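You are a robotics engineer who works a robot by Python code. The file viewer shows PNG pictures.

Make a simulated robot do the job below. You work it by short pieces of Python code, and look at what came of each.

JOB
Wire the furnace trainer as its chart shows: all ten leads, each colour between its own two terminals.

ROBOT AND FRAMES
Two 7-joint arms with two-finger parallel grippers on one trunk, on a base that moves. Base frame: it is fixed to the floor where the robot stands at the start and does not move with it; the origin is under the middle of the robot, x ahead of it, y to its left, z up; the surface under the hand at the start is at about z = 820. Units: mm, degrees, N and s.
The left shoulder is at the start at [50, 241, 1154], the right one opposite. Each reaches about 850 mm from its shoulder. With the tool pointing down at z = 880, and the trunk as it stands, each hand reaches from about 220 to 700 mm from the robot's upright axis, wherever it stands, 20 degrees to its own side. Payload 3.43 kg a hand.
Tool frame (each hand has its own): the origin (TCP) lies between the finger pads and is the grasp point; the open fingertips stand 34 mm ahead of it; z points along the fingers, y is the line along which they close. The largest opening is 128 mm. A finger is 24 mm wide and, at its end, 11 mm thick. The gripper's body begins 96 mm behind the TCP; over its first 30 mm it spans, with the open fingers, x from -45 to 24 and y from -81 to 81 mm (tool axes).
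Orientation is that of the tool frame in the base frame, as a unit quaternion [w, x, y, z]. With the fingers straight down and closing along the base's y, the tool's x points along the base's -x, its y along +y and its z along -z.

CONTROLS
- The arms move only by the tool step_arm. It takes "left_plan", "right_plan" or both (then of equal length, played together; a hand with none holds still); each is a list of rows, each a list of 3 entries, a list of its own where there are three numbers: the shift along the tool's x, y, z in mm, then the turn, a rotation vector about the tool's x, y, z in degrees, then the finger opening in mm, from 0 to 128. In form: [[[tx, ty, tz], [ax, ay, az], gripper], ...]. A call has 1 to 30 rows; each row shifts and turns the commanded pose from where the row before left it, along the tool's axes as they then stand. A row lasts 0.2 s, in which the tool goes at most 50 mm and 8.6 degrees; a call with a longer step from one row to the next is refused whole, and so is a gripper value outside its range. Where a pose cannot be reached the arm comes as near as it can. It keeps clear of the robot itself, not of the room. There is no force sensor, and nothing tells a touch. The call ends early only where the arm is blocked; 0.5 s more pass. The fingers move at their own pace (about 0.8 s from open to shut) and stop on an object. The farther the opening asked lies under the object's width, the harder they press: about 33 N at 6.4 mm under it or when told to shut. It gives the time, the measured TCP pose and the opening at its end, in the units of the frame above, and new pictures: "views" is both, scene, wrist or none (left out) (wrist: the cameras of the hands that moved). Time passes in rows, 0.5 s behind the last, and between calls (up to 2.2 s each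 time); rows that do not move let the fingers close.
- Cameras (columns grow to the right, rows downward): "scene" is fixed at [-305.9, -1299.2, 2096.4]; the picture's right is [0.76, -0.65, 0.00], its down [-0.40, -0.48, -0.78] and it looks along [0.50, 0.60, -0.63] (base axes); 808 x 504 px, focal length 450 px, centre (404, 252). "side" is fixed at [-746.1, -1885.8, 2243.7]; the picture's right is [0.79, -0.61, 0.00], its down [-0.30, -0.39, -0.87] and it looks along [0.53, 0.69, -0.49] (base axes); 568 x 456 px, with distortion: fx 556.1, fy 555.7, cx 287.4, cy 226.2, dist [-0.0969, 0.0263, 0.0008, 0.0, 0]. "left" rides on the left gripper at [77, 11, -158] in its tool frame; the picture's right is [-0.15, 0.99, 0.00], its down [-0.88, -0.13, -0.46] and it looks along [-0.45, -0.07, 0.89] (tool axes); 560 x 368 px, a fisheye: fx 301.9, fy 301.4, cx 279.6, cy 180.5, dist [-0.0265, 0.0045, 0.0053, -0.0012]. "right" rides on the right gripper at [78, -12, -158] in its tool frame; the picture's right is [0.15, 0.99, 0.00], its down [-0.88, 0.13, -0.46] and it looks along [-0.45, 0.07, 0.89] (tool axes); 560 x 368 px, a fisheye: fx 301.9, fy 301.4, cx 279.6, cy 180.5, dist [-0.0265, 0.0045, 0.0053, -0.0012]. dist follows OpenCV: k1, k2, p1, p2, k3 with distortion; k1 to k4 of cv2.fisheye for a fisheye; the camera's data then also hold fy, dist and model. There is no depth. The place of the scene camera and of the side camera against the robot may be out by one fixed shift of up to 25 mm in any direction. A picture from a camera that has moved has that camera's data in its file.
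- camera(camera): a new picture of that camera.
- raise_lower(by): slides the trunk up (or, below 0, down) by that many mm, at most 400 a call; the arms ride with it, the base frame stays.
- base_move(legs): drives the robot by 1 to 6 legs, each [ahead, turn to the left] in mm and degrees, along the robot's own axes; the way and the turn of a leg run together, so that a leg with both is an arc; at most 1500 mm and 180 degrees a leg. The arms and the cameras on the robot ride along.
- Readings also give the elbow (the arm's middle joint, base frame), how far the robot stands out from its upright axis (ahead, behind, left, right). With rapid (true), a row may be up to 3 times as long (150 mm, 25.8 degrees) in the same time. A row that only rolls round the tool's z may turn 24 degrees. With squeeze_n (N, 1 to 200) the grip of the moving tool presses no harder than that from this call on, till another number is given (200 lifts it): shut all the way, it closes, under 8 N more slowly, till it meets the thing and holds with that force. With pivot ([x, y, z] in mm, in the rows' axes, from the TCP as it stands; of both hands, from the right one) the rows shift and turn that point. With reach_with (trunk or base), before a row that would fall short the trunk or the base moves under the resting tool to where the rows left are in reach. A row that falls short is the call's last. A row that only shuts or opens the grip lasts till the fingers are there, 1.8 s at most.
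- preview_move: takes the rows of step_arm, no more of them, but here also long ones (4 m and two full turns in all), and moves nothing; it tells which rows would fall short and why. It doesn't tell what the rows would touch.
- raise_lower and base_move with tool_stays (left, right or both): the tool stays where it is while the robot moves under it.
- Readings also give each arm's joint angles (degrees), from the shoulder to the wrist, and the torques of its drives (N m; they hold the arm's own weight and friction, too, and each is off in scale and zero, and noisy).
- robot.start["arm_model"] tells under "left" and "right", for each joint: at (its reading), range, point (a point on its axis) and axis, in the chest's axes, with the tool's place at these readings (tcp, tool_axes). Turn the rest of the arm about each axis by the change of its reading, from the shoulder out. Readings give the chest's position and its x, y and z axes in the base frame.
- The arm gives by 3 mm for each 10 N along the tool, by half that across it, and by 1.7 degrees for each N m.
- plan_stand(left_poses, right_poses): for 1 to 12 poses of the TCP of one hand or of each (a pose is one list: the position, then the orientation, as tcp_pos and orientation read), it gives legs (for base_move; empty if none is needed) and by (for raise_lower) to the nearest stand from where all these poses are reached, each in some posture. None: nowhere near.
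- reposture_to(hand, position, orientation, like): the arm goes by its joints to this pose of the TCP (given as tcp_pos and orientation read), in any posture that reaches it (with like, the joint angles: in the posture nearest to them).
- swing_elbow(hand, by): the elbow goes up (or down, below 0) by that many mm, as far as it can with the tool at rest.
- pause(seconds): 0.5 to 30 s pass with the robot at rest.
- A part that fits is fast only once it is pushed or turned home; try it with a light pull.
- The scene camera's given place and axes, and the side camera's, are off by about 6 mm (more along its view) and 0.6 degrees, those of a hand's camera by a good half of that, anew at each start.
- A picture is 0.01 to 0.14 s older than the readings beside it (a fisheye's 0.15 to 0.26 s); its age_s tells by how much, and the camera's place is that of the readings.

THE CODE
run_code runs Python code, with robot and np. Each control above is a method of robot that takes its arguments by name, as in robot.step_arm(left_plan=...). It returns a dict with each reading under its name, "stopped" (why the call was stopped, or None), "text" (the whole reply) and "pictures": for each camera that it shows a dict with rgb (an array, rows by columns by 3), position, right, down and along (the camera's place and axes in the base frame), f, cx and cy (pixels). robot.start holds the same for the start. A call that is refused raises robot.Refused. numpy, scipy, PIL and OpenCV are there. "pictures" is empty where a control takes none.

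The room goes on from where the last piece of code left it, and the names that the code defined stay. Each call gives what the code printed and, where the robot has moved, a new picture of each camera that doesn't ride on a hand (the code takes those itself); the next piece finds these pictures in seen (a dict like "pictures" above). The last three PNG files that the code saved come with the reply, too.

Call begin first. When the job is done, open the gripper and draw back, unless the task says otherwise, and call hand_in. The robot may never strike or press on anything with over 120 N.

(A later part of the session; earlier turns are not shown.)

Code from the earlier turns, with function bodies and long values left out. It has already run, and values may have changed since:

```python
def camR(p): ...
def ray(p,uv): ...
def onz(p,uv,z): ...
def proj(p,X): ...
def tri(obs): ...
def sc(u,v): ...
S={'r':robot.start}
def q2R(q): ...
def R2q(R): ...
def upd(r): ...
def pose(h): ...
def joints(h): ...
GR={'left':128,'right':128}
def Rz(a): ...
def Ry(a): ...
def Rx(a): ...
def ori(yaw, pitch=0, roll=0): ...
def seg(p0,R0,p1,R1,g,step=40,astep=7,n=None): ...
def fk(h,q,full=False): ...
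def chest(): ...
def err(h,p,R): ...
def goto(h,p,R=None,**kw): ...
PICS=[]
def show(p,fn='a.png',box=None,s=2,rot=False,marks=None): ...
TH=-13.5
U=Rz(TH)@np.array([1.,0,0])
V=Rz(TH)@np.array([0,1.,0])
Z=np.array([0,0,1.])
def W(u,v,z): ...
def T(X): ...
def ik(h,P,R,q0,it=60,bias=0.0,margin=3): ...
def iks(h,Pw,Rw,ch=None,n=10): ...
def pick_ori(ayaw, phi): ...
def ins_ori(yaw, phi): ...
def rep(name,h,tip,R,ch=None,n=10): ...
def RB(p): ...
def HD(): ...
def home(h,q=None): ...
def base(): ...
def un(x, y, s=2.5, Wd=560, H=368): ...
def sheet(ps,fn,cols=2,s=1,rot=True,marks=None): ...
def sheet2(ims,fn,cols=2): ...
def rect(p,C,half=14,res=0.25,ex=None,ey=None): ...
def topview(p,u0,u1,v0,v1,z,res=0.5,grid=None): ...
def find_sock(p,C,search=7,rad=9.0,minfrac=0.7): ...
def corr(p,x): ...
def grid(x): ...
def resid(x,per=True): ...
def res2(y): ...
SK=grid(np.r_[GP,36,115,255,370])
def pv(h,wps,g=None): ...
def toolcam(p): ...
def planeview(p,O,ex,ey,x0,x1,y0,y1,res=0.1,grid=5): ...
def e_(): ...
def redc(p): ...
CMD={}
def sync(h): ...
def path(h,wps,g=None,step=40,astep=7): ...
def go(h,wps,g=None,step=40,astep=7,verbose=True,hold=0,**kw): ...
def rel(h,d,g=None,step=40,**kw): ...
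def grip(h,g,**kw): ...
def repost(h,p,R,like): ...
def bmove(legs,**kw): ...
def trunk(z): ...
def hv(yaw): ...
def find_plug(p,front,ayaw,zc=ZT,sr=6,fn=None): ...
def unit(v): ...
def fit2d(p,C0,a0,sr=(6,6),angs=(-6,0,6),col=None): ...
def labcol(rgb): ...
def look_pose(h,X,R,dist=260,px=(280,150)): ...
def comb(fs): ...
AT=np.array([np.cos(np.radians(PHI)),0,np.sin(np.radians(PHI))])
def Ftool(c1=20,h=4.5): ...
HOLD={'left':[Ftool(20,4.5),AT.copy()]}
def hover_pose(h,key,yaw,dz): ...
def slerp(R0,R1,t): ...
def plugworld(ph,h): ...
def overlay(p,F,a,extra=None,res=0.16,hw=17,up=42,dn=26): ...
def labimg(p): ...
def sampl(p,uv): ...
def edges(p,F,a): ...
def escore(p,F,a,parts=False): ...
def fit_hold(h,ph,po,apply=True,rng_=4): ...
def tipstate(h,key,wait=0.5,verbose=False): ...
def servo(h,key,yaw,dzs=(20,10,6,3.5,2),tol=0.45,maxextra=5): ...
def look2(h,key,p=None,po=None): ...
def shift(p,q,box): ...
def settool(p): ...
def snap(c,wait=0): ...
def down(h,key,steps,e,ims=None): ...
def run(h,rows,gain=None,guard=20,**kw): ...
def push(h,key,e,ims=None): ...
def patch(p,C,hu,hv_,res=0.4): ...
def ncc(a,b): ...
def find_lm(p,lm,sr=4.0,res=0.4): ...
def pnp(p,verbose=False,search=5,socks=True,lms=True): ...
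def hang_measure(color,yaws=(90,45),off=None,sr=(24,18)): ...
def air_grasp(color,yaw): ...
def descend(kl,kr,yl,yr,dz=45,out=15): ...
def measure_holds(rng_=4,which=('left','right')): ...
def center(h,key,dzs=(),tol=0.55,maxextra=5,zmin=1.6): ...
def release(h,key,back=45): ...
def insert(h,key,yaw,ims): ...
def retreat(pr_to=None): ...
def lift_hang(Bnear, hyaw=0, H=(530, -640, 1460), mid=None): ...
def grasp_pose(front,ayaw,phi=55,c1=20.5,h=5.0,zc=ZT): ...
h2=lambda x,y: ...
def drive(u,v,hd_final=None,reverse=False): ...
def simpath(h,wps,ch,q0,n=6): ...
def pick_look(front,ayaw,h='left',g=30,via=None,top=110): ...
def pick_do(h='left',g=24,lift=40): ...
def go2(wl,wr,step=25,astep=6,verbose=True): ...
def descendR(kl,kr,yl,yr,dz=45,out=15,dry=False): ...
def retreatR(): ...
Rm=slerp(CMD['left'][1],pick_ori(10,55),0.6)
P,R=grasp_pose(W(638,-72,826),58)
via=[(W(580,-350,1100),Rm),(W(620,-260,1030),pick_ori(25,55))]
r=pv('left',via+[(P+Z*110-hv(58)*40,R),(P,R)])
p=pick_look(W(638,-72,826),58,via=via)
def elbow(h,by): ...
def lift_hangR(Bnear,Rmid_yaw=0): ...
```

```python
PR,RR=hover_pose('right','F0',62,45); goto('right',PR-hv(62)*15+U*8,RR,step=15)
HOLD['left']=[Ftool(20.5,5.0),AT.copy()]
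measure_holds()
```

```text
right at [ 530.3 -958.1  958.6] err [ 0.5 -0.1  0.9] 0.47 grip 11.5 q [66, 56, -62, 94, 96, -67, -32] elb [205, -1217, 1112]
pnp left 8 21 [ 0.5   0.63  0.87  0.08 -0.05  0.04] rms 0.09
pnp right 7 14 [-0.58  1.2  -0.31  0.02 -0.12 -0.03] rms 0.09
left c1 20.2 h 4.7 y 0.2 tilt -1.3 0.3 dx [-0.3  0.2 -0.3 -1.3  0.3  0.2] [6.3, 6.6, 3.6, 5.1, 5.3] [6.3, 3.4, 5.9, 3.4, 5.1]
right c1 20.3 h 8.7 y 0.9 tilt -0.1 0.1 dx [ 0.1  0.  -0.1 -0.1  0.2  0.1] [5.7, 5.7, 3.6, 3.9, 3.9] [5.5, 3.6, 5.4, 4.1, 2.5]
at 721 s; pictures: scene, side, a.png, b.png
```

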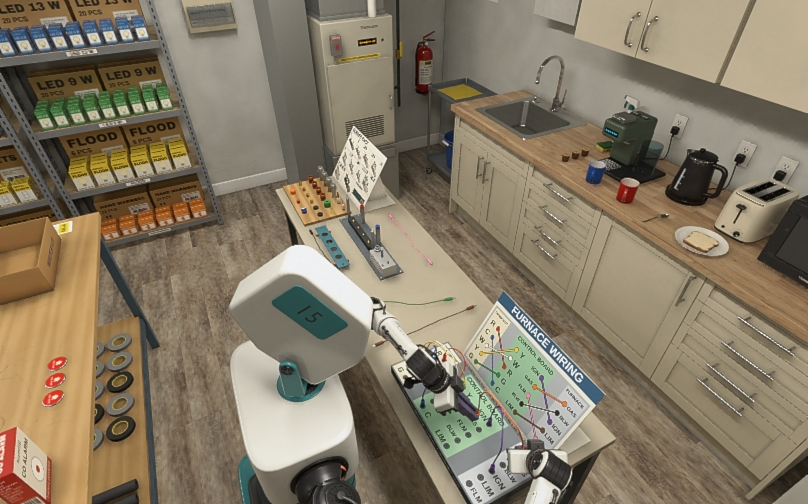

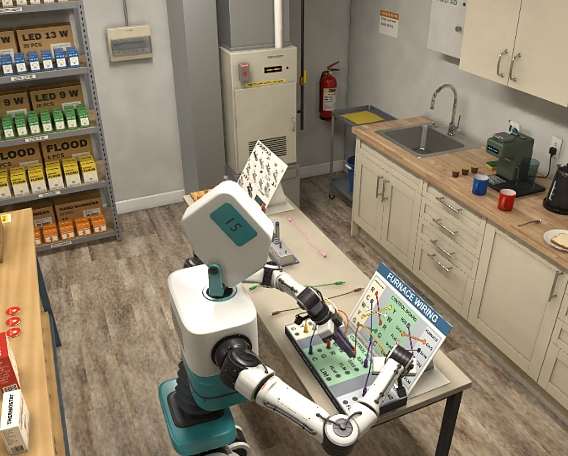

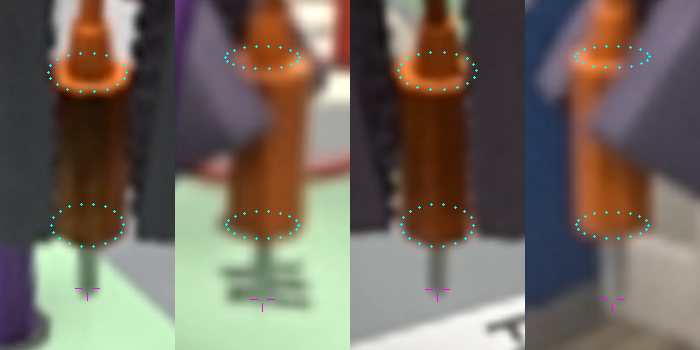

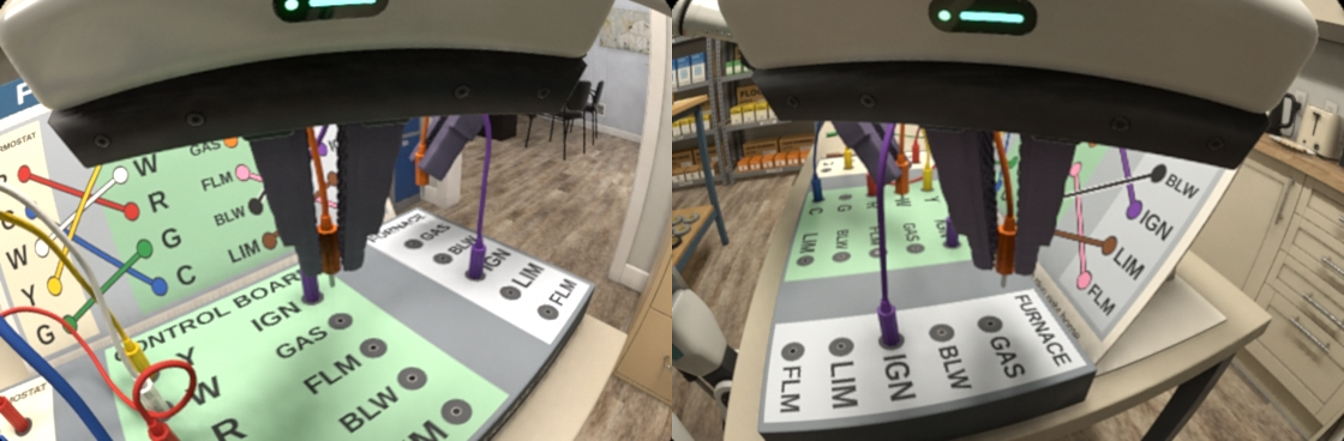

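```python
ims=[]
if insert('left','R1',-28,ims): insert('right','F0',80,ims)
sheet2(ims,'a.png',8)
```

```text
left R1 (-2.3 -0.6 14.5) (0.7 -0.6 8.9) (0.1 0.9 4.6) (-0.3 -0.2 2.7) n 28
 cmd -6.0 tip [ 0.3 -0.2 -4.2] n 27 tq1 14.7
 cmd -14.0 tip [ 0.3 -0.1 -9. ] n 26 tq1 11.96
 cmd -21.0 tip [  0.2  -0.1 -13.5] n 26 tq1 9.16
 cmd -24.0 tip [  0.3  -0.1 -13.5] n 27 tq1 6.89
 cmd -15.0 tip [  0.2  -0.1 -13.5] n 27 tq1 14.5
HOME
left grip 19.8
right F0 (0.4 0.1 14.7) (-1.4 -0.2 8.8) (0.1 1.0 4.7) (0.6 -0.4 2.7) (0.6 -0.3 1.7) (1.1 0.6 2.7) (0.5 -0.4 2.6) (-0.4 0.0 2.5) n 19
 cmd -6.0 tip [ 0.1  0.4 -4.4] n 17 tq1 10.73
 cmd -14.0 tip [ 0.1  0.4 -9.2] n 16 tq1 8.84
 cmd -21.0 tip [  0.2   0.3 -14. ] n 15 tq1 8.03
 cmd -24.0 tip [  0.2   0.4 -14.1] n 15 tq1 5.89
 cmd -15.6 tip [  0.2   0.3 -14. ] n 15 tq1 10.34
HOME
right grip 20.5
at 754 s; pictures: scene, side, a.png
```

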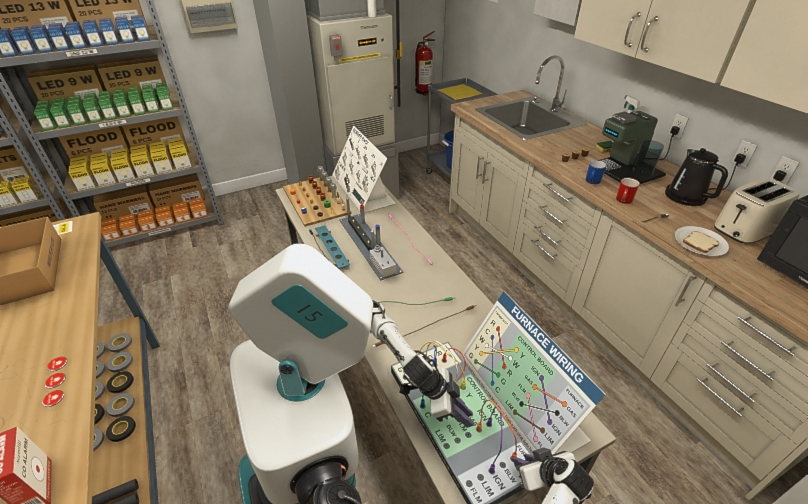

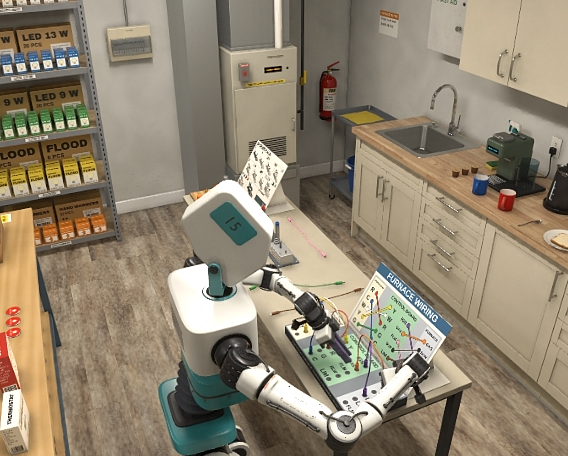

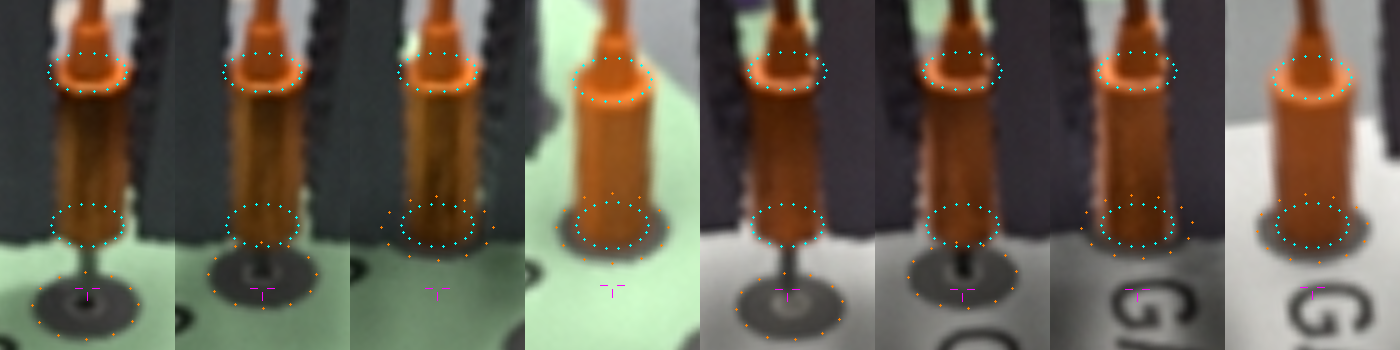

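```python
retreatR()
elbow('left',50)
Rm=slerp(CMD['left'][1],pick_ori(10,55),0.6)
goto('left',W(600,-340,1060),Rm,verbose=False)
p=pick_look(W(734,-293,826),8,g=44)
F,yaw=find_plug(p,W(734,-293,826),-12,fn='a.png'); show(p,'b.png',s=1.2)
for hy in (yaw,yaw+5,yaw+10,yaw+15):
    P,R=grasp_pose(F,hy); print(hy); simpath('left',[(P,R)],chest(),joints('left'))
```

```text
right grip 110.0
left at [ 517.7 -446.8 1129.7] err [-2.3  3.2 -0.3] 0.24 grip 19.8 q [66, 58, -34, 85, 109, -93, -45] elb [222, -228, 1137]
elbow None [ 206.58 -206.79 1189.6 ] [ 83.9  66.1 -63.   85.3 121.6 -83.1 -50.6] (array([ 0.7,  5. , -1.1]), 0.18)
left at [ 689.7 -301.1  895.1] err [-3.2 -2.3 -0.2] 0.18 grip 43.7 q [63, 58, -79, 79, 31, -34, -119] elb [223, -231, 1110]
plug front [ 732.6 -292.2  826. ] yaw -13.4 score 4.94
plug front [ 732.6 -292.2  826. ] yaw -13.6 score 4.97
-13.591817457838633
   [89, 51, -137, 59, 47, 12, -117] e 0.0 elb [267, -255, 1170]
-8.591817457838633
   [84, 54, -124, 64, 57, 1, -131] e 0.0 elb [253, -244, 1157]
-3.5918174578386335
   [71, 57, -100, 67, 44, -10, -128] e 0.0 elb [235, -236, 1125]
1.4081825421613665
   [65, 57, -89, 70, 32, -19, -120] e 0.0 elb [230, -237, 1109]
at 771 s; pictures: scene, side, a.png, b.png
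```

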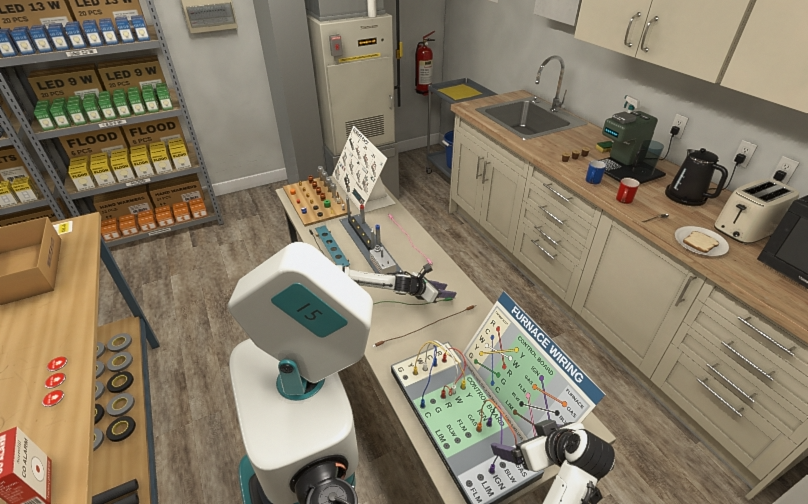

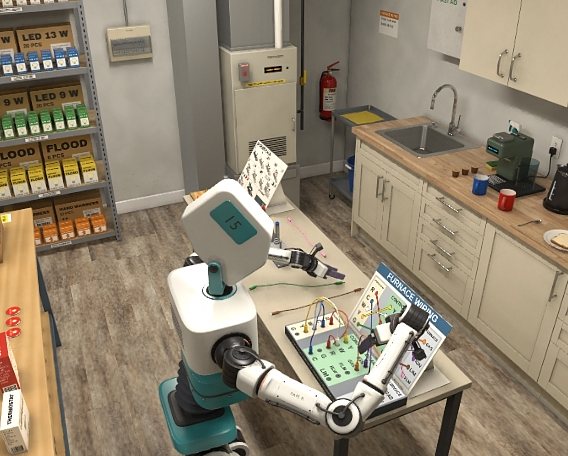

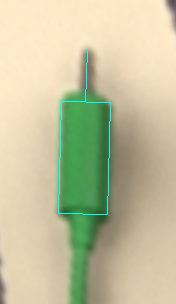

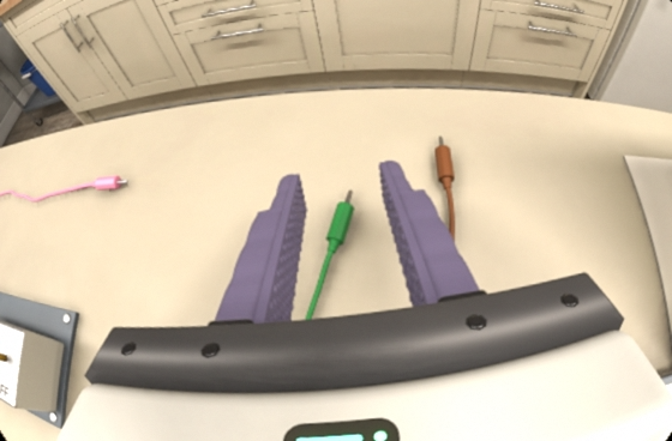

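```python
def gp2(F,yaw,dyaw): return grasp_pose(F-hv(yaw)*20.5+hv(yaw+dyaw)*20.5,yaw+dyaw)
def pick_do(h='left',g=24,lift=40,dyaw=0):
    F,yaw=S['pk']; P,R=gp2(F,yaw,dyaw)
    goto(h,P+Z*25,R,g=g,verbose=False); goto(h,P+Z*13,R,step=8,verbose=False)
    p=snap(h,0.6); F2,yaw2=find_plug(p,F,yaw,sr=3); S['pkim'].append(S['im'])
    if np.linalg.norm(F2-F)>4 or abs(yaw2-yaw)>6: sheet2(S['pkim'],'a.png',4); raise RuntimeError('plug estimate jumped')
    P2,_=gp2(F2,yaw,dyaw); d=P2-p['tcp']; d[2]=P[2]-CMD[h][0][2]
    rel(h,d,step=5)
    p=snap(h,0.5); zz=0.5*(p['tcp'][2]+pose(h)[0][2])-P[2]; print('height off %.1f'%zz)
    if zz>3: raise RuntimeError('hand too high')
    if zz>1.3: rel(h,-Z*1.2,step=2,verbose=False)
    grip(h,0); w=S['r'][h+'_grip_width']
    if not 9.5<w<13: raise RuntimeError('grip width %.1f'%w)
    rel(h,Z*lift-hv(yaw)*10,step=15,verbose=False)
    HOLD[h]=[Ftool(20.5,5.0),AT.copy()]
    p=snap(h,0.5); S['pkim'].append(overlay(p,*plugworld(p,h),res=0.2,hw=20,up=38,dn=22))
    sheet2(S['pkim'],'a.png',4)
S['pk']=(F,yaw)
pick_do(g=30,dyaw=9)
goto('left',CMD['left'][0]+Z*20,pick_ori(8,56),verbose=False)
goto('right',W(450,-820,1160),ori(TH+85,40),verbose=False)
lift_hang((385,-160),hyaw=12,H=(510,-640,1465))
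upd(robot.pause(seconds=6))
S['hoff']=np.array([-24,0,-372.])
C,a,e=hang_measure('green',yaws=(90,45))
sheet2(S['pkim']+S['hims'],'a.png',5)
```

```text
plug front [ 732.2 -292.8  826. ] yaw -12.7 score 4.74
left at [ 691.6 -285.5  850.9] err [-0.1  0.5  0.6] 0.24 grip 29.6 q [66, 57, -92, 66, 56, -12, -145] elb [226, -239, 1116]
height off -0.1
left grip 11.5
left at [ 511.7 -330.8 1441. ] err [ 1.6 -0.8  1. ] 0.3 grip 11.5 q [105, 64, -45, 110, 50, -89, -140] elb [198, -212, 1238]
left at [ 510.4 -638.9 1460.8] err [ 0.4  1.1 -4.2] 0.29 grip 11.5 q [131, 18, -76, 97, 47, -105, -106] elb [277, -405, 1391]
1 [ 486.2 -644.7 1092.4] [ 0.01  0.   -1.  ] 3.6
0 [ 485.9 -644.1 1091. ] [-0.01  0.01 -1.  ] 3.6
B [ 486.02 -643.78 1091.37] [ 0.01  0.02 -1.  ] [array([ 0.2, -0.5]), array([0. , 0.5])] off [ -24.41    1.03 -372.58]
at 801 s; pictures: scene, side, a.png
```

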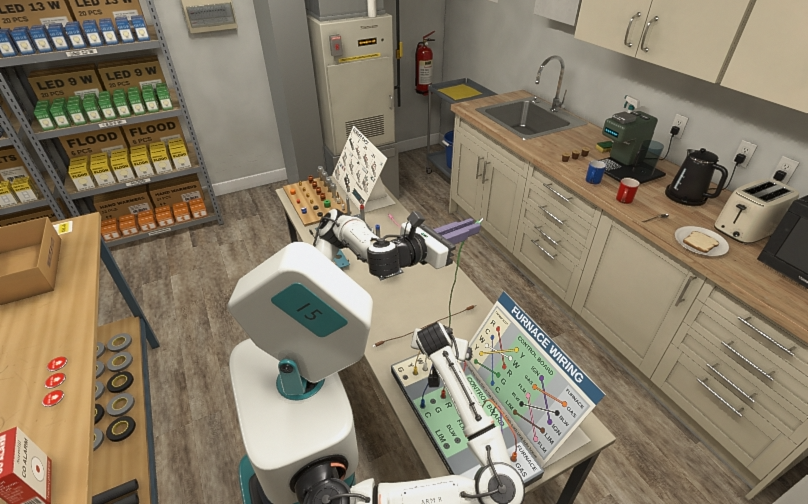

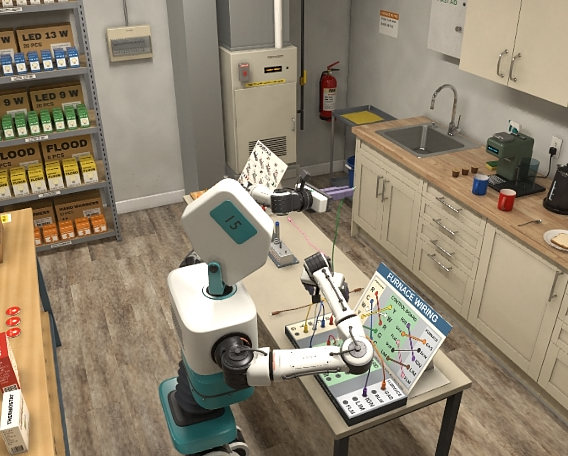

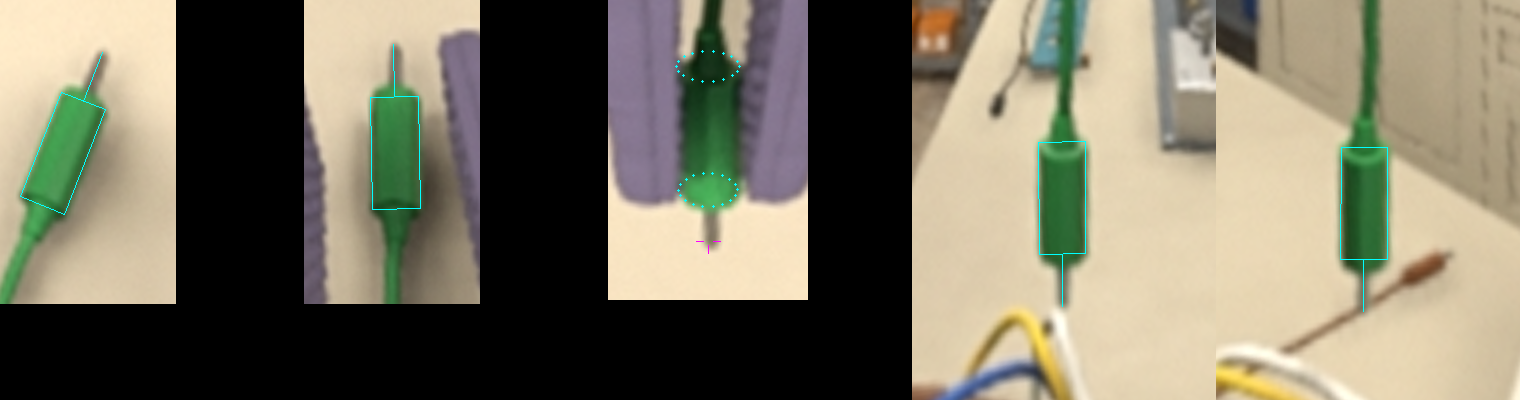

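```python
air_grasp('green',45)
descend('T4','L3',-110,66)
measure_holds()
```

```text
seen shift [-0.81  0.77 -2.02] tcp off [ 0.99 -1.17 -1.57] score 3.6
right grip 11.3
right at [ 423.7 -704.1  958. ] err [ 0.9  0.7 -0.3] 0.23 grip 11.3 q [71, 31, -75, 115, 69, -67, 14] elb [293, -1114, 1097]
left at [ 402.9 -517.4  956.9] err [ 0.3  0.4 -0.9] 0.19 grip 11.5 q [91, 65, -98, 104, 123, -73, -76] elb [213, -211, 1182]
pnp left 2 8 [ 0.73  0.68 -0.45  0.   -0.12 -0.1 ] rms 0.05
pnp right 2 13 [-0.73  1.25  0.02  0.06  0.05 -0.03] rms 0.05
left c1 21.5 h 5.3 y -0.2 tilt 0.9 0.3 dx [ 0.3 -0.2  1.   0.9  0.3 -0. ] [5.4, 4.9, 4.1, 3.1, 3.4] [5.1, 2.4, 5.5, 3.7, 1.7]
right c1 22.5 h 11.7 y 0.8 tilt 0.2 0.2 dx [ 2.7 -0.2  1.5  0.2  0.2  0.1] [5.4, 4.3, 4.6, 3.7, 5.2] [3.2, 2.5, 5.4, 3.6, 3.6]
at 817 s; pictures: scene, side, a.png, b.png
```

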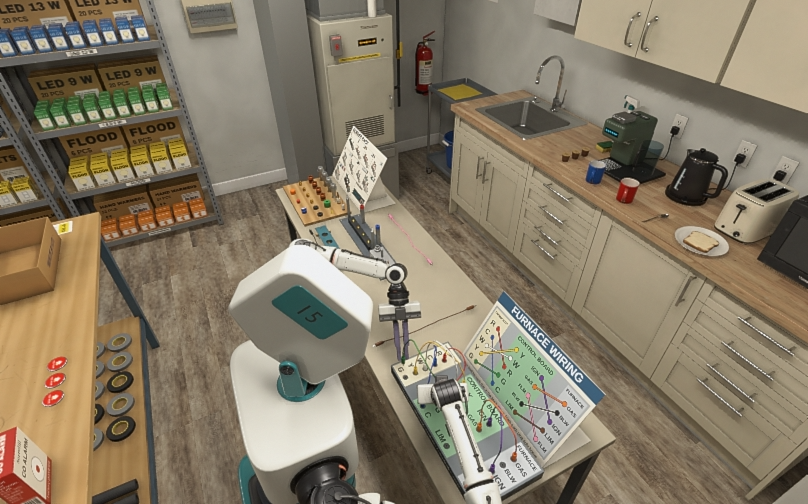

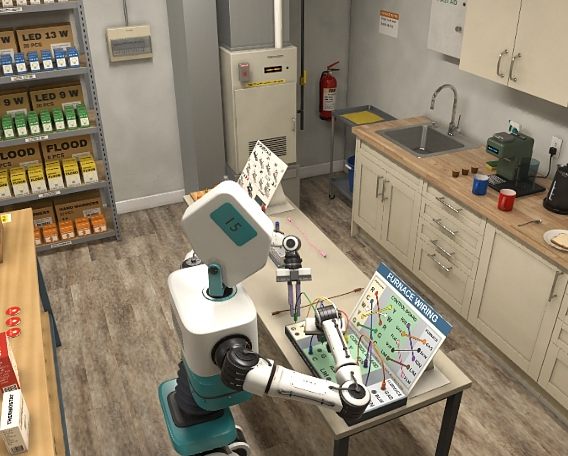

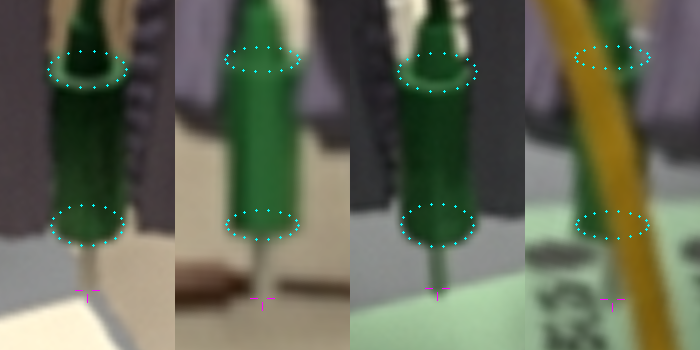

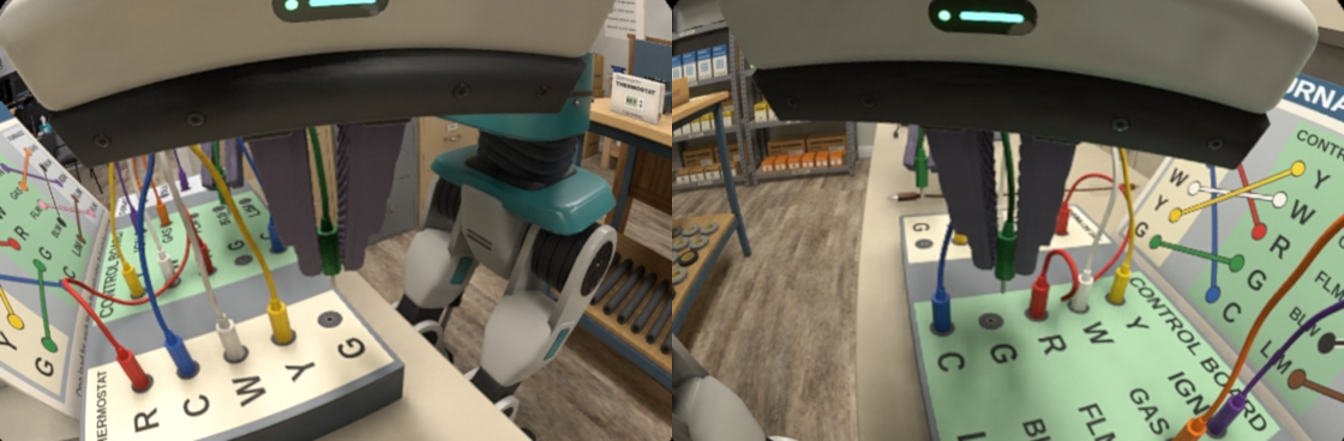

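```python
ims=[]
ok=insert('left','T4',-90,ims); sheet2(ims,'c.png',4)
if ok:
    grip('left',90)
    R=ins_ori(-72,50); goto('left',look_pose('left',SK['L3']+Z*55-V*15,R,345,(280,170)),R,step=20)
    measure_holds(which=('right',))
```

```text
left T4 (-0.1 0.3 11.4) (-1.0 0.7 10.5) (0.5 -0.2 5.2) (-0.9 0.8 1.9) (0.1 0.2 1.9) n 8
 cmd -6.0 tip [ 0.1  0.  -4.5] n 8 tq1 12.08
 cmd -14.0 tip [  0.3  -0.3 -10.5] n 7 tq1 8.82
 cmd -21.0 tip [  0.4  -1.  -14.7] n 7 tq1 6.21
 cmd -24.0 tip [  0.5  -1.6 -14.9] n 7 tq1 3.76
 cmd -16.4 tip [  0.5  -1.6 -15. ] n 7 tq1 9.63
HOME
left grip 20.4
left grip 90.3
left at [ 395.1 -537.4  987.3] err [-0.2  0.7 -1.5] 0.4 grip 90.3 q [90, 80, -94, 127, 107, -50, -30] elb [134, -182, 1185]
pnp left 1 8 [ 0.54 -0.12 -2.03  0.09 -0.02 -0.05] rms 0.04
pnp right 1 12 [ 0.44  0.47 -0.65  0.06  0.03 -0.08] rms 0.05
right c1 22.5 h 11.7 y 0.9 tilt 0.4 0.2 dx [ 0.1  0.1 -0.   0.2 -0.   0.1] [5.6, 4.4, 4.7, 4.0, 5.2] [4.7, 1.9, 5.6, 5.0, 2.8]
at 836 s; pictures: scene, side, c.png, a.png, b.png
```

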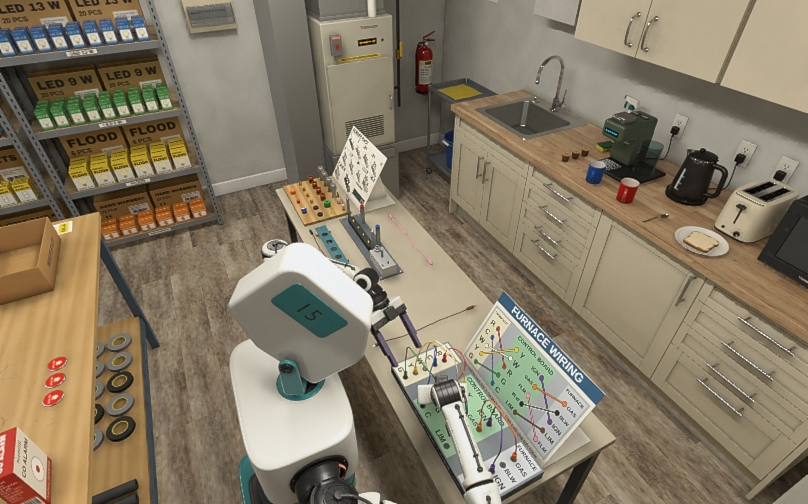

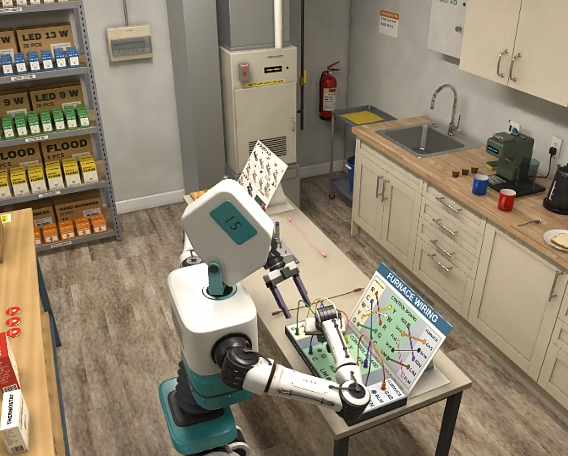

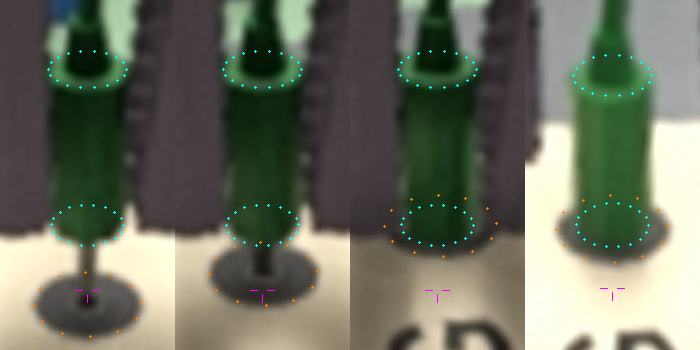

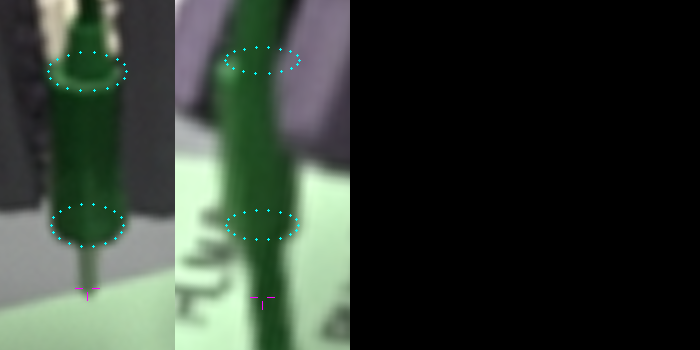

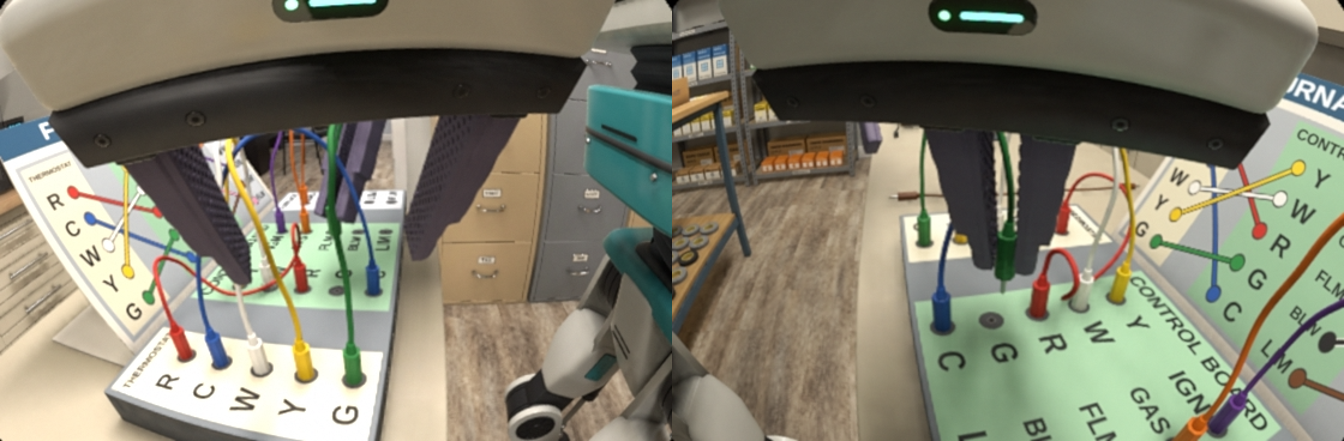

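```python
rel('left',-U*22+V*8,step=15)
measure_holds(which=('right',))
```

```text
left at [ 372.3 -530.2  989.9] err [-0.9 -0.3  1.5] 0.21 grip 90.3 q [90, 84, -93, 131, 107, -51, -31] elb [109, -173, 1183]
pnp left 1 8 [ 1.43 -0.88  0.75  0.07 -0.17 -0.09] rms 0.04
pnp right 1 12 [ 0.38  0.42 -0.65  0.07  0.04 -0.07] rms 0.05
right c1 22.5 h 11.5 y 0.8 tilt 0.1 0.1 dx [-0.2 -0.1  0.1 -0.3 -0.1 -0. ] [5.9, 4.5, 4.8, 4.2, 5.4] [5.3, 3.4, 6.2, 4.8, 5.3]
at 838 s; pictures: scene, side, a.png, b.png
```

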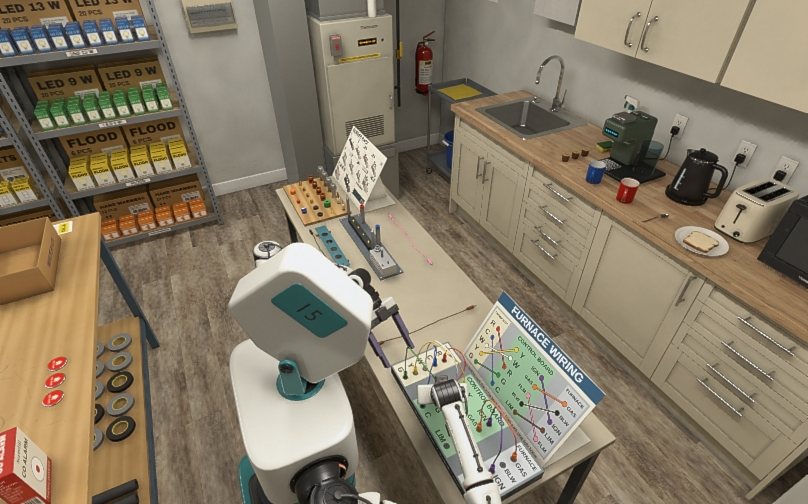

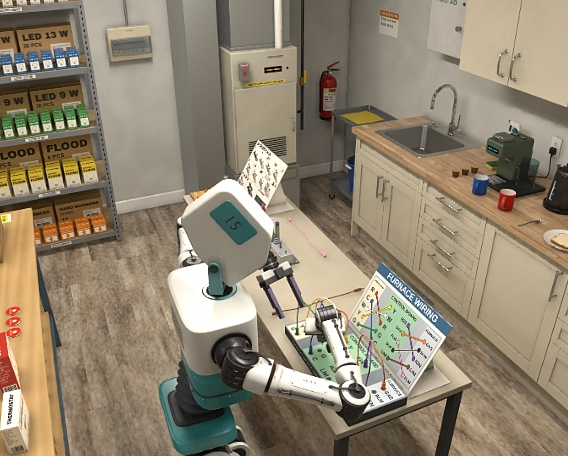

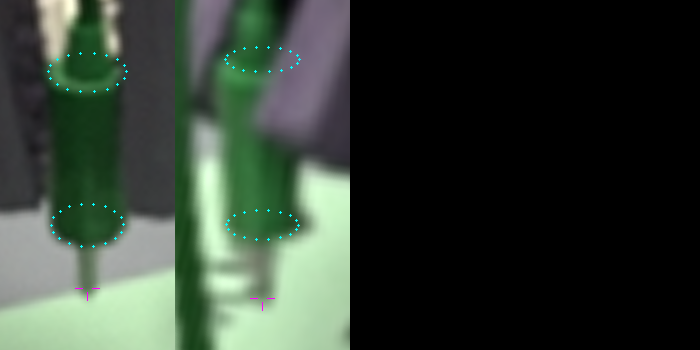

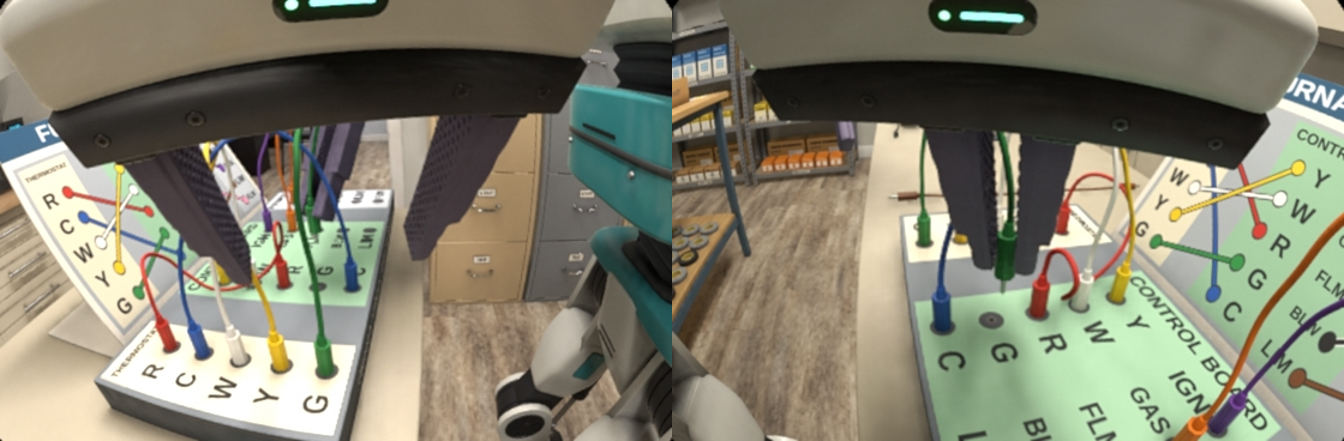

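```python
rel('left',-CMD['left'][1][:,2]*30+V*40,step=20,verbose=False)
ims=[]
ok=insert('right','L3',80,ims); sheet2(ims,'a.png',4)
```

```text
right L3 (0.7 0.7 16.3) (0.1 -0.8 8.8) (-1.0 -0.2 3.7) (0.5 0.2 1.9) n 12
 cmd -6.0 tip [ 0.2  0.2 -3.7] n 11 tq1 11.22
 cmd -14.0 tip [ 0.2  0.1 -8.2] n 12 tq1 9.92
 cmd -21.0 tip [  0.6   0.7 -13.2] n 11 tq1 9.1
 cmd -24.0 tip [  0.6   0.8 -13.3] n 11 tq1 8.04
 cmd -14.8 tip [  0.6   0.7 -13.2] n 11 tq1 12.96
HOME
right grip 20.3
at 854 s; pictures: scene, side, a.png
```

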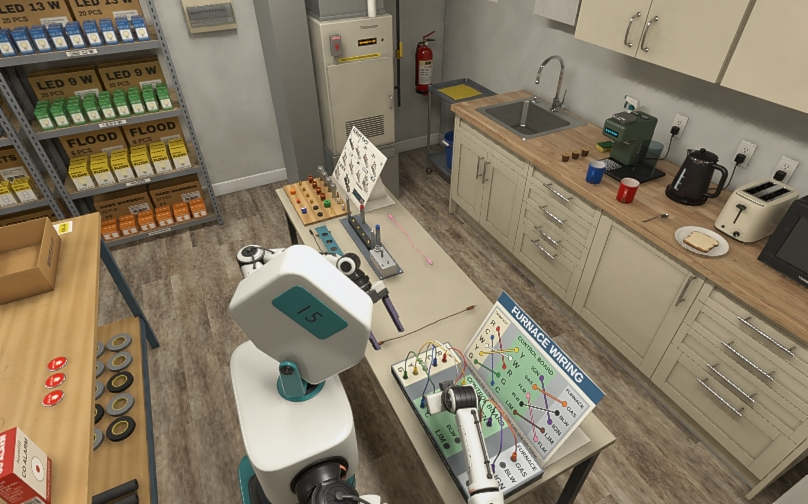

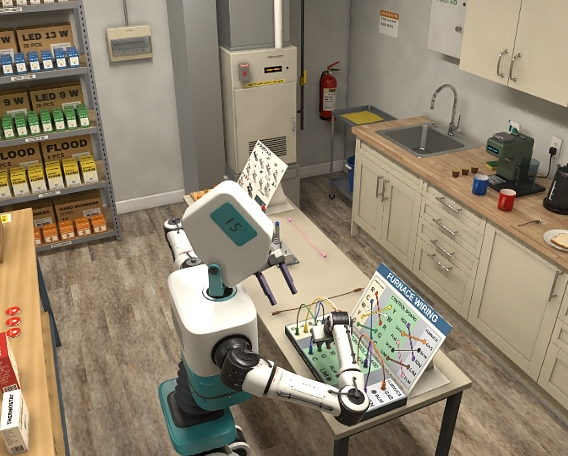

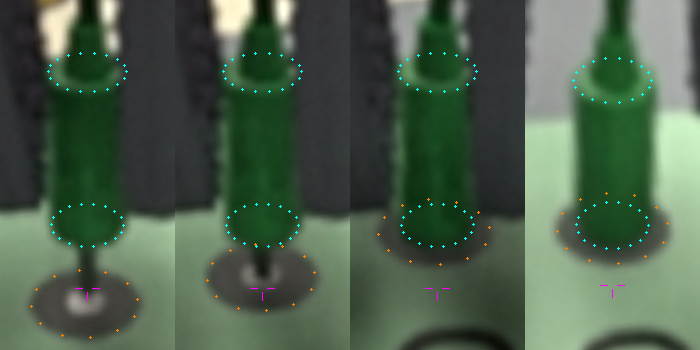

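```python
rel('right',-CMD['right'][1][:,2]*50+Z*30,step=25,verbose=False)
t=T(CMD['right'][0]); go('right',[(W(t[0],t[1],1110),None),(W(450,-880,1170),ori(TH+80,45))],verbose=False); grip('right',60)
goto('left',W(500,-420,1120),ori(TH-75,45),g=30,verbose=False)
goto('left',W(540,-450,1160),slerp(CMD['left'][1],pick_ori(15,65),0.6),verbose=False)
goto('left',W(520,-500,1170),pick_ori(15,65))
trunk(1225)
print(S['r']['stands out'],T(S['r']['right_elbow']),T(S['r']['left_elbow']))
drive(78,-180,-45,reverse=True)
trunk(1135)
P,R=grasp_pose(W(765,335,826),88)
swing=[(W(760,-200,1130),pick_ori(-5,65)),(W(830,50,1060),pick_ori(40,60)),(W(770,225,975),pick_ori(78,55))]
r=pv('left',swing+[(P+Z*45,R),(P,R)])
assert 'every row' in r['text']
go('left',swing,g=70,step=35)
p=snap('left',0.6); show(p,'a.png',s=1.5)
topview(p,700,830,260,440,826,0.3,20).save('b.png')
```

```text
right grip 60.3
left at [ 519.3 -499.6 1170.3] err [-0.7  0.4  0.3] 0.28 grip 30.0 q [117, 50, -99, 132, 45, -94, -84] elb [247, -261, 1278]
trunk None [-173.7, -699.5, 1225.1]
[558.0, 280.0, 530.0, 550.0] [  229.72 -1204.86  1207.1 ] [ 251.51 -262.44 1318.  ]
base None [  -5.21 -717.23  -96.4 ]
base None [  -4.54 -720.47  -98.5 ]
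base None [  70.9  -243.06  -99.6 ]
base None [  83.84 -179.59  -99.2 ]
base None [  81.16 -177.87  -44.7 ]
trunk None [38.1, -190.8, 1135.3]
preview left every row is in reach
left at [770.7 224.3 973.4] err [ 0.7 -0.7 -1.6] 0.29 grip 70.0 q [105, 100, -106, 92, 35, -110, -73] elb [480, 202, 1112]
at 886 s; pictures: scene, side, a.png, b.png
```

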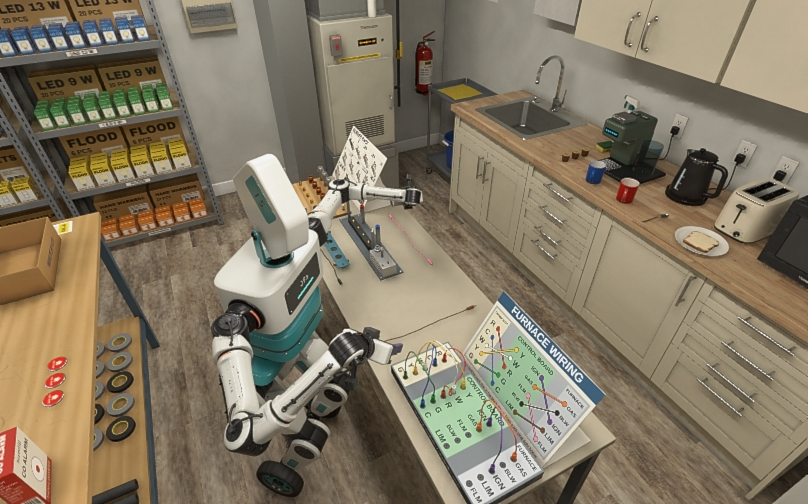

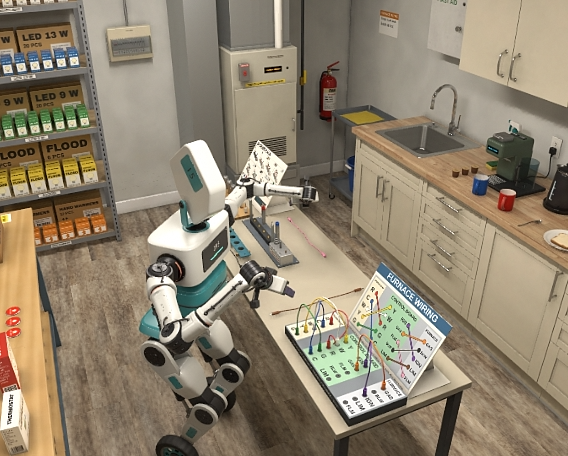

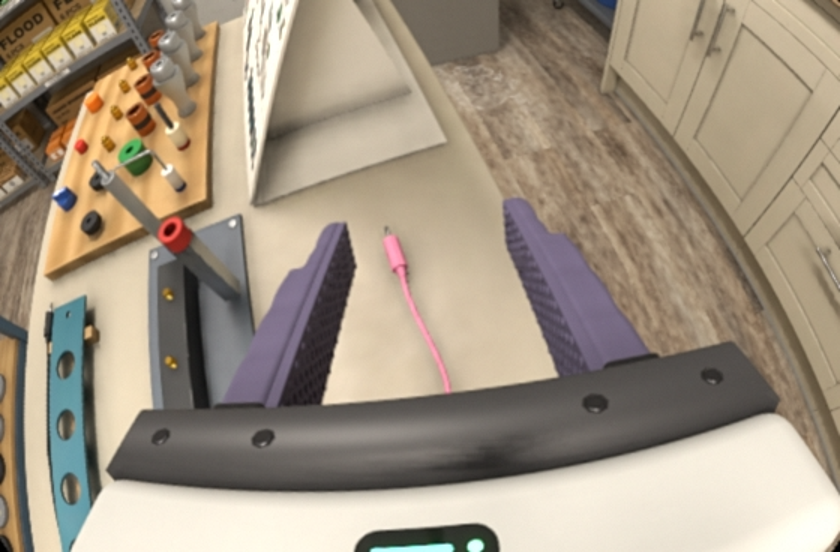

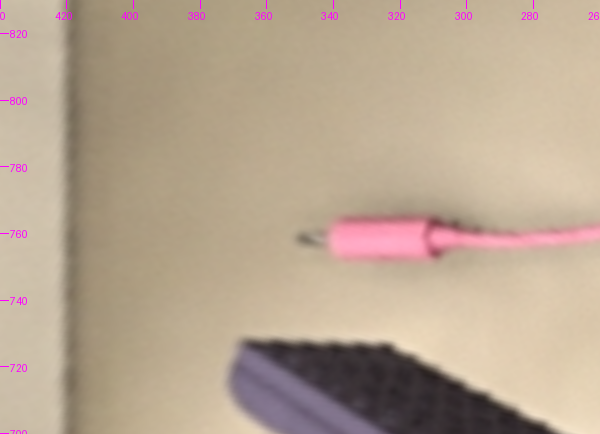

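```python
def near(X,name='left'): 
    c=[q for q in PICS if q['name']==name and 'tcp' in q]; return min(c,key=lambda q:np.linalg.norm(T(q['tcp'])-np.array(X)))
h15=lambda x,y:((x+.5)/1.5-.5,(y+.5)/1.5-.5)
pa=near([812,214,976]); pb=near([561,-165,952]); pc=near([552,-275,1039]); pd=near([615,-105,895])
print('red',[(T(x),e) for x,e in [tri([(pa,h15(139,235)),(p,h15(175,233)),(pb,h2(32,153))])]])
print('blue',[(T(x),e) for x,e in [tri([(pb,h2(128,160)),(pc,h2(96,222)),(pd,h15(209,12))])]])
print('silver2',[(T(x),e) for x,e in [tri([(pa,h15(76,172)),(p,h15(98,165))])]])
P,R=grasp_pose(W(758,338,826),91)
simpath('left',[(P+Z*45,R),(P,R)],chest(),joints('left'))
```

```text
red [(array([621.4 , 338.15, 918.04]), [array([ 0.3, -0.3]), array([0.4, 0.8]), array([-0.5, -0. ])])]
blue [(array([619.02, 151.31, 921.87]), [array([0.4, 1.1]), array([-0.1, -0.2]), array([ 0.1, -1.1])])]
silver2 [(array([570.86, 396.81, 957.98]), [array([-0.5, -1.3]), array([0.6, 1.4])])]
   [72, 96, -94, 75, 48, -95, -59] e 0.0 elb [493, 191, 1133]
   [54, 92, -86, 71, 52, -89, -54] e 0.0 elb [507, 177, 1128]
at 886 s; pictures: none, as the robot has not moved
```

```python
p=pick_look(W(758,338,826),91,top=0)
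pick_do(g=26)
lift=[(W(770,220,990),pick_ori(68,60)),(W(785,115,1100),pick_ori(40,66)),(W(775,5,1190),pick_ori(10,72)),(W(750,-100,1280),pick_ori(-12,78)),(W(700,-260,1380),pick_ori(-25,82)),(W(570,-440,1410),pick_ori(-40,82))]
r=pv('left',lift); assert 'every row' in r['text']
go('left',lift,step=22)
trunk(1222)
drive(0,-720,0)
trunk(1182)
goto('right',W(460,-1000,1150),ori(TH+85,35),g=110)
goto('left',W(530,-860,1460),pick_ori(-35,82),step=18)
upd(robot.pause(seconds=7))
S['hoff']=np.array([-24,0,-374.])
C,a,e=hang_measure('pink',yaws=(45,90))
sheet2(S['pkim']+S['hims'],'a.png',5)
```

```text
left at [759.  292.9 895.3] err [ 0.3 -3.6  0. ] 0.27 grip 30.0 q [97, 96, -116, 75, 44, -98, -61] elb [492, 190, 1125]
plug front [758.8 338.  826. ] yaw 90.7 score 4.55
plug front [758.8 338.1 826. ] yaw 90.1 score 4.64
left at [759.8 297.9 849.7] err [ 0.5  1.  -0.6] 0.15 grip 25.9 q [92, 93, -122, 71, 50, -89, -55] elb [504, 177, 1125]
height off -0.8
left grip 11.6
preview left every row is in reach
left at [ 573.9 -442.9 1407.5] err [ 4.  -2.9 -2.5] 0.36 grip 11.5 q [120, 32, -65, 103, 46, -96, -118] elb [556, -92, 1287]
trunk None [38.0, -192.4, 1219.6]
base None [  83.67 -179.32  -98.3 ]
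base None [  11.46 -656.87  -98.2 ]
base None [   0.35 -719.81  -98.2 ]
base None [  -3.12 -722.08   -1.  ]
trunk None [-169.1, -701.3, 1182.3]
right at [  457.9 -1000.4  1150.4] err [-2.1 -0.4  0.4] 0.45 grip 110.2 q [82, 57, -47, 87, 114, -103, -46] elb [214, -1225, 1170]
left at [ 528.6 -859.7 1458.8] err [-1.4  0.4 -1.2] 0.26 grip 11.5 q [116, 6, -62, 83, 52, -66, -128] elb [330, -467, 1330]
3 [ 505.4 -842.3 1083.3] [ 0.01 -0.01 -1.  ] 3.4
0 [ 506.9 -846.3 1085.8] [-0.01 -0.   -1.  ] 3.2
B [ 506.32 -841.15 1082.77] [-0.01 -0.03 -1.  ] [array([0. , 0.2]), array([ 0.1, -0.2])] off [ -29.53    2.08 -376.63]
at 946 s; pictures: scene, side, a.png
```

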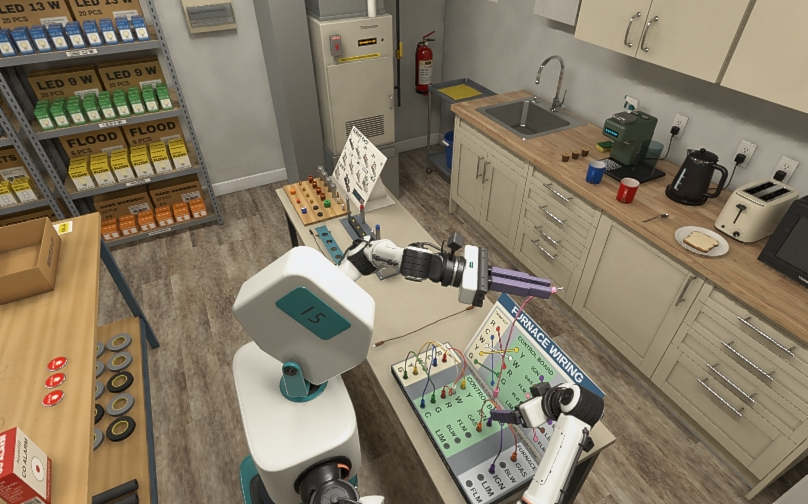

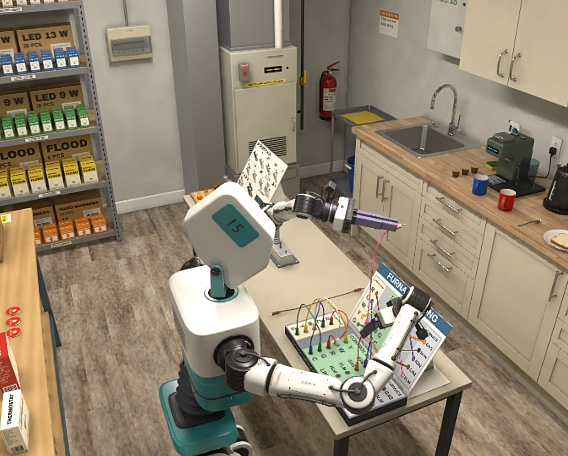

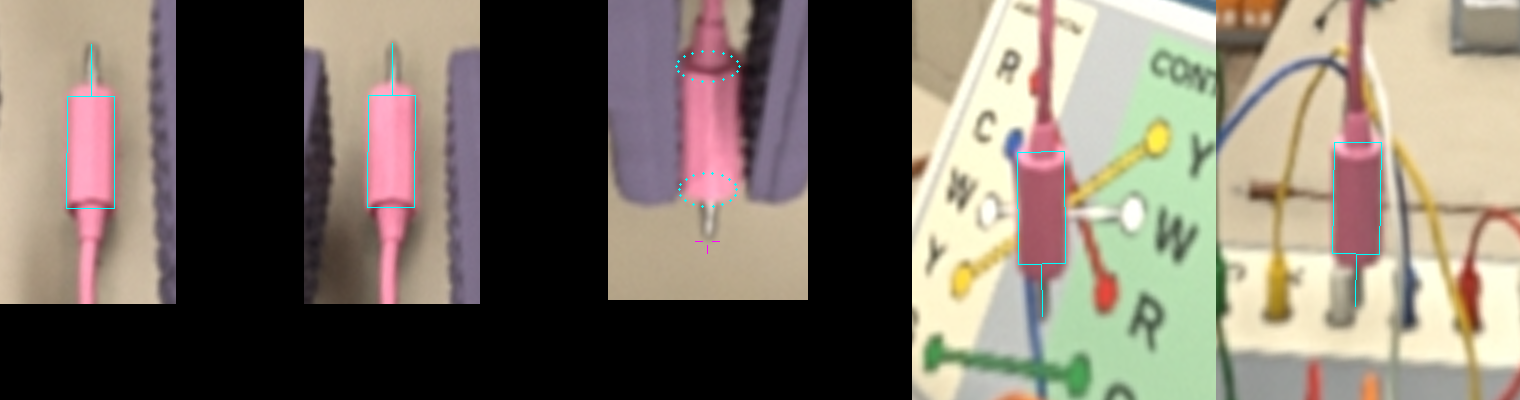

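```python
air_grasp('pink',80)
descendR('R2','F4',-35,97)
measure_holds()
```

```text
seen shift [-0.85  0.06 -0.94] tcp off [ 2.5  -0.18 -0.83] score 3.4
right grip 10.9
preview left every row is in reach
preview right every row is in reach
left at [ 432.2 -788.2  958.1] err [-1.5  0.1  0.3] 0.22 q [68, 16, -76, 117, 44, -88, 58] elb [340, -419, 1073]
right at [ 398.6 -959.1  954.5] err [-0.5  1.5 -3.8] 0.49 q [60, 68, -59, 107, 111, -78, -63] elb [156, -1248, 1127]
pnp left 6 21 [ 0.8  -0.42  0.55 -0.05 -0.07  0.06] rms 0.08
pnp right 5 15 [-1.03  0.68 -0.22  0.09  0.07  0.14] rms 0.10
left c1 18.7 h 5.1 y 0.0 tilt -0.6 0.1 dx [ 0.1  0.  -1.8 -0.6  0.1  0.4] [5.7, 7.2, 2.9, 4.2, 5.1] [5.2, 3.7, 5.1, 4.5, 3.8]
right c1 19.7 h 12.7 y 1.0 tilt -3.3 -0.2 dx [ 3.7 -0.  -1.3 -3.3 -0.2  0.1] [5.1, 5.8, 3.3, 4.2, 3.8] [4.1, 4.0, 3.7, 2.4, 2.2]
at 961 s; pictures: scene, side, a.png, b.png
```

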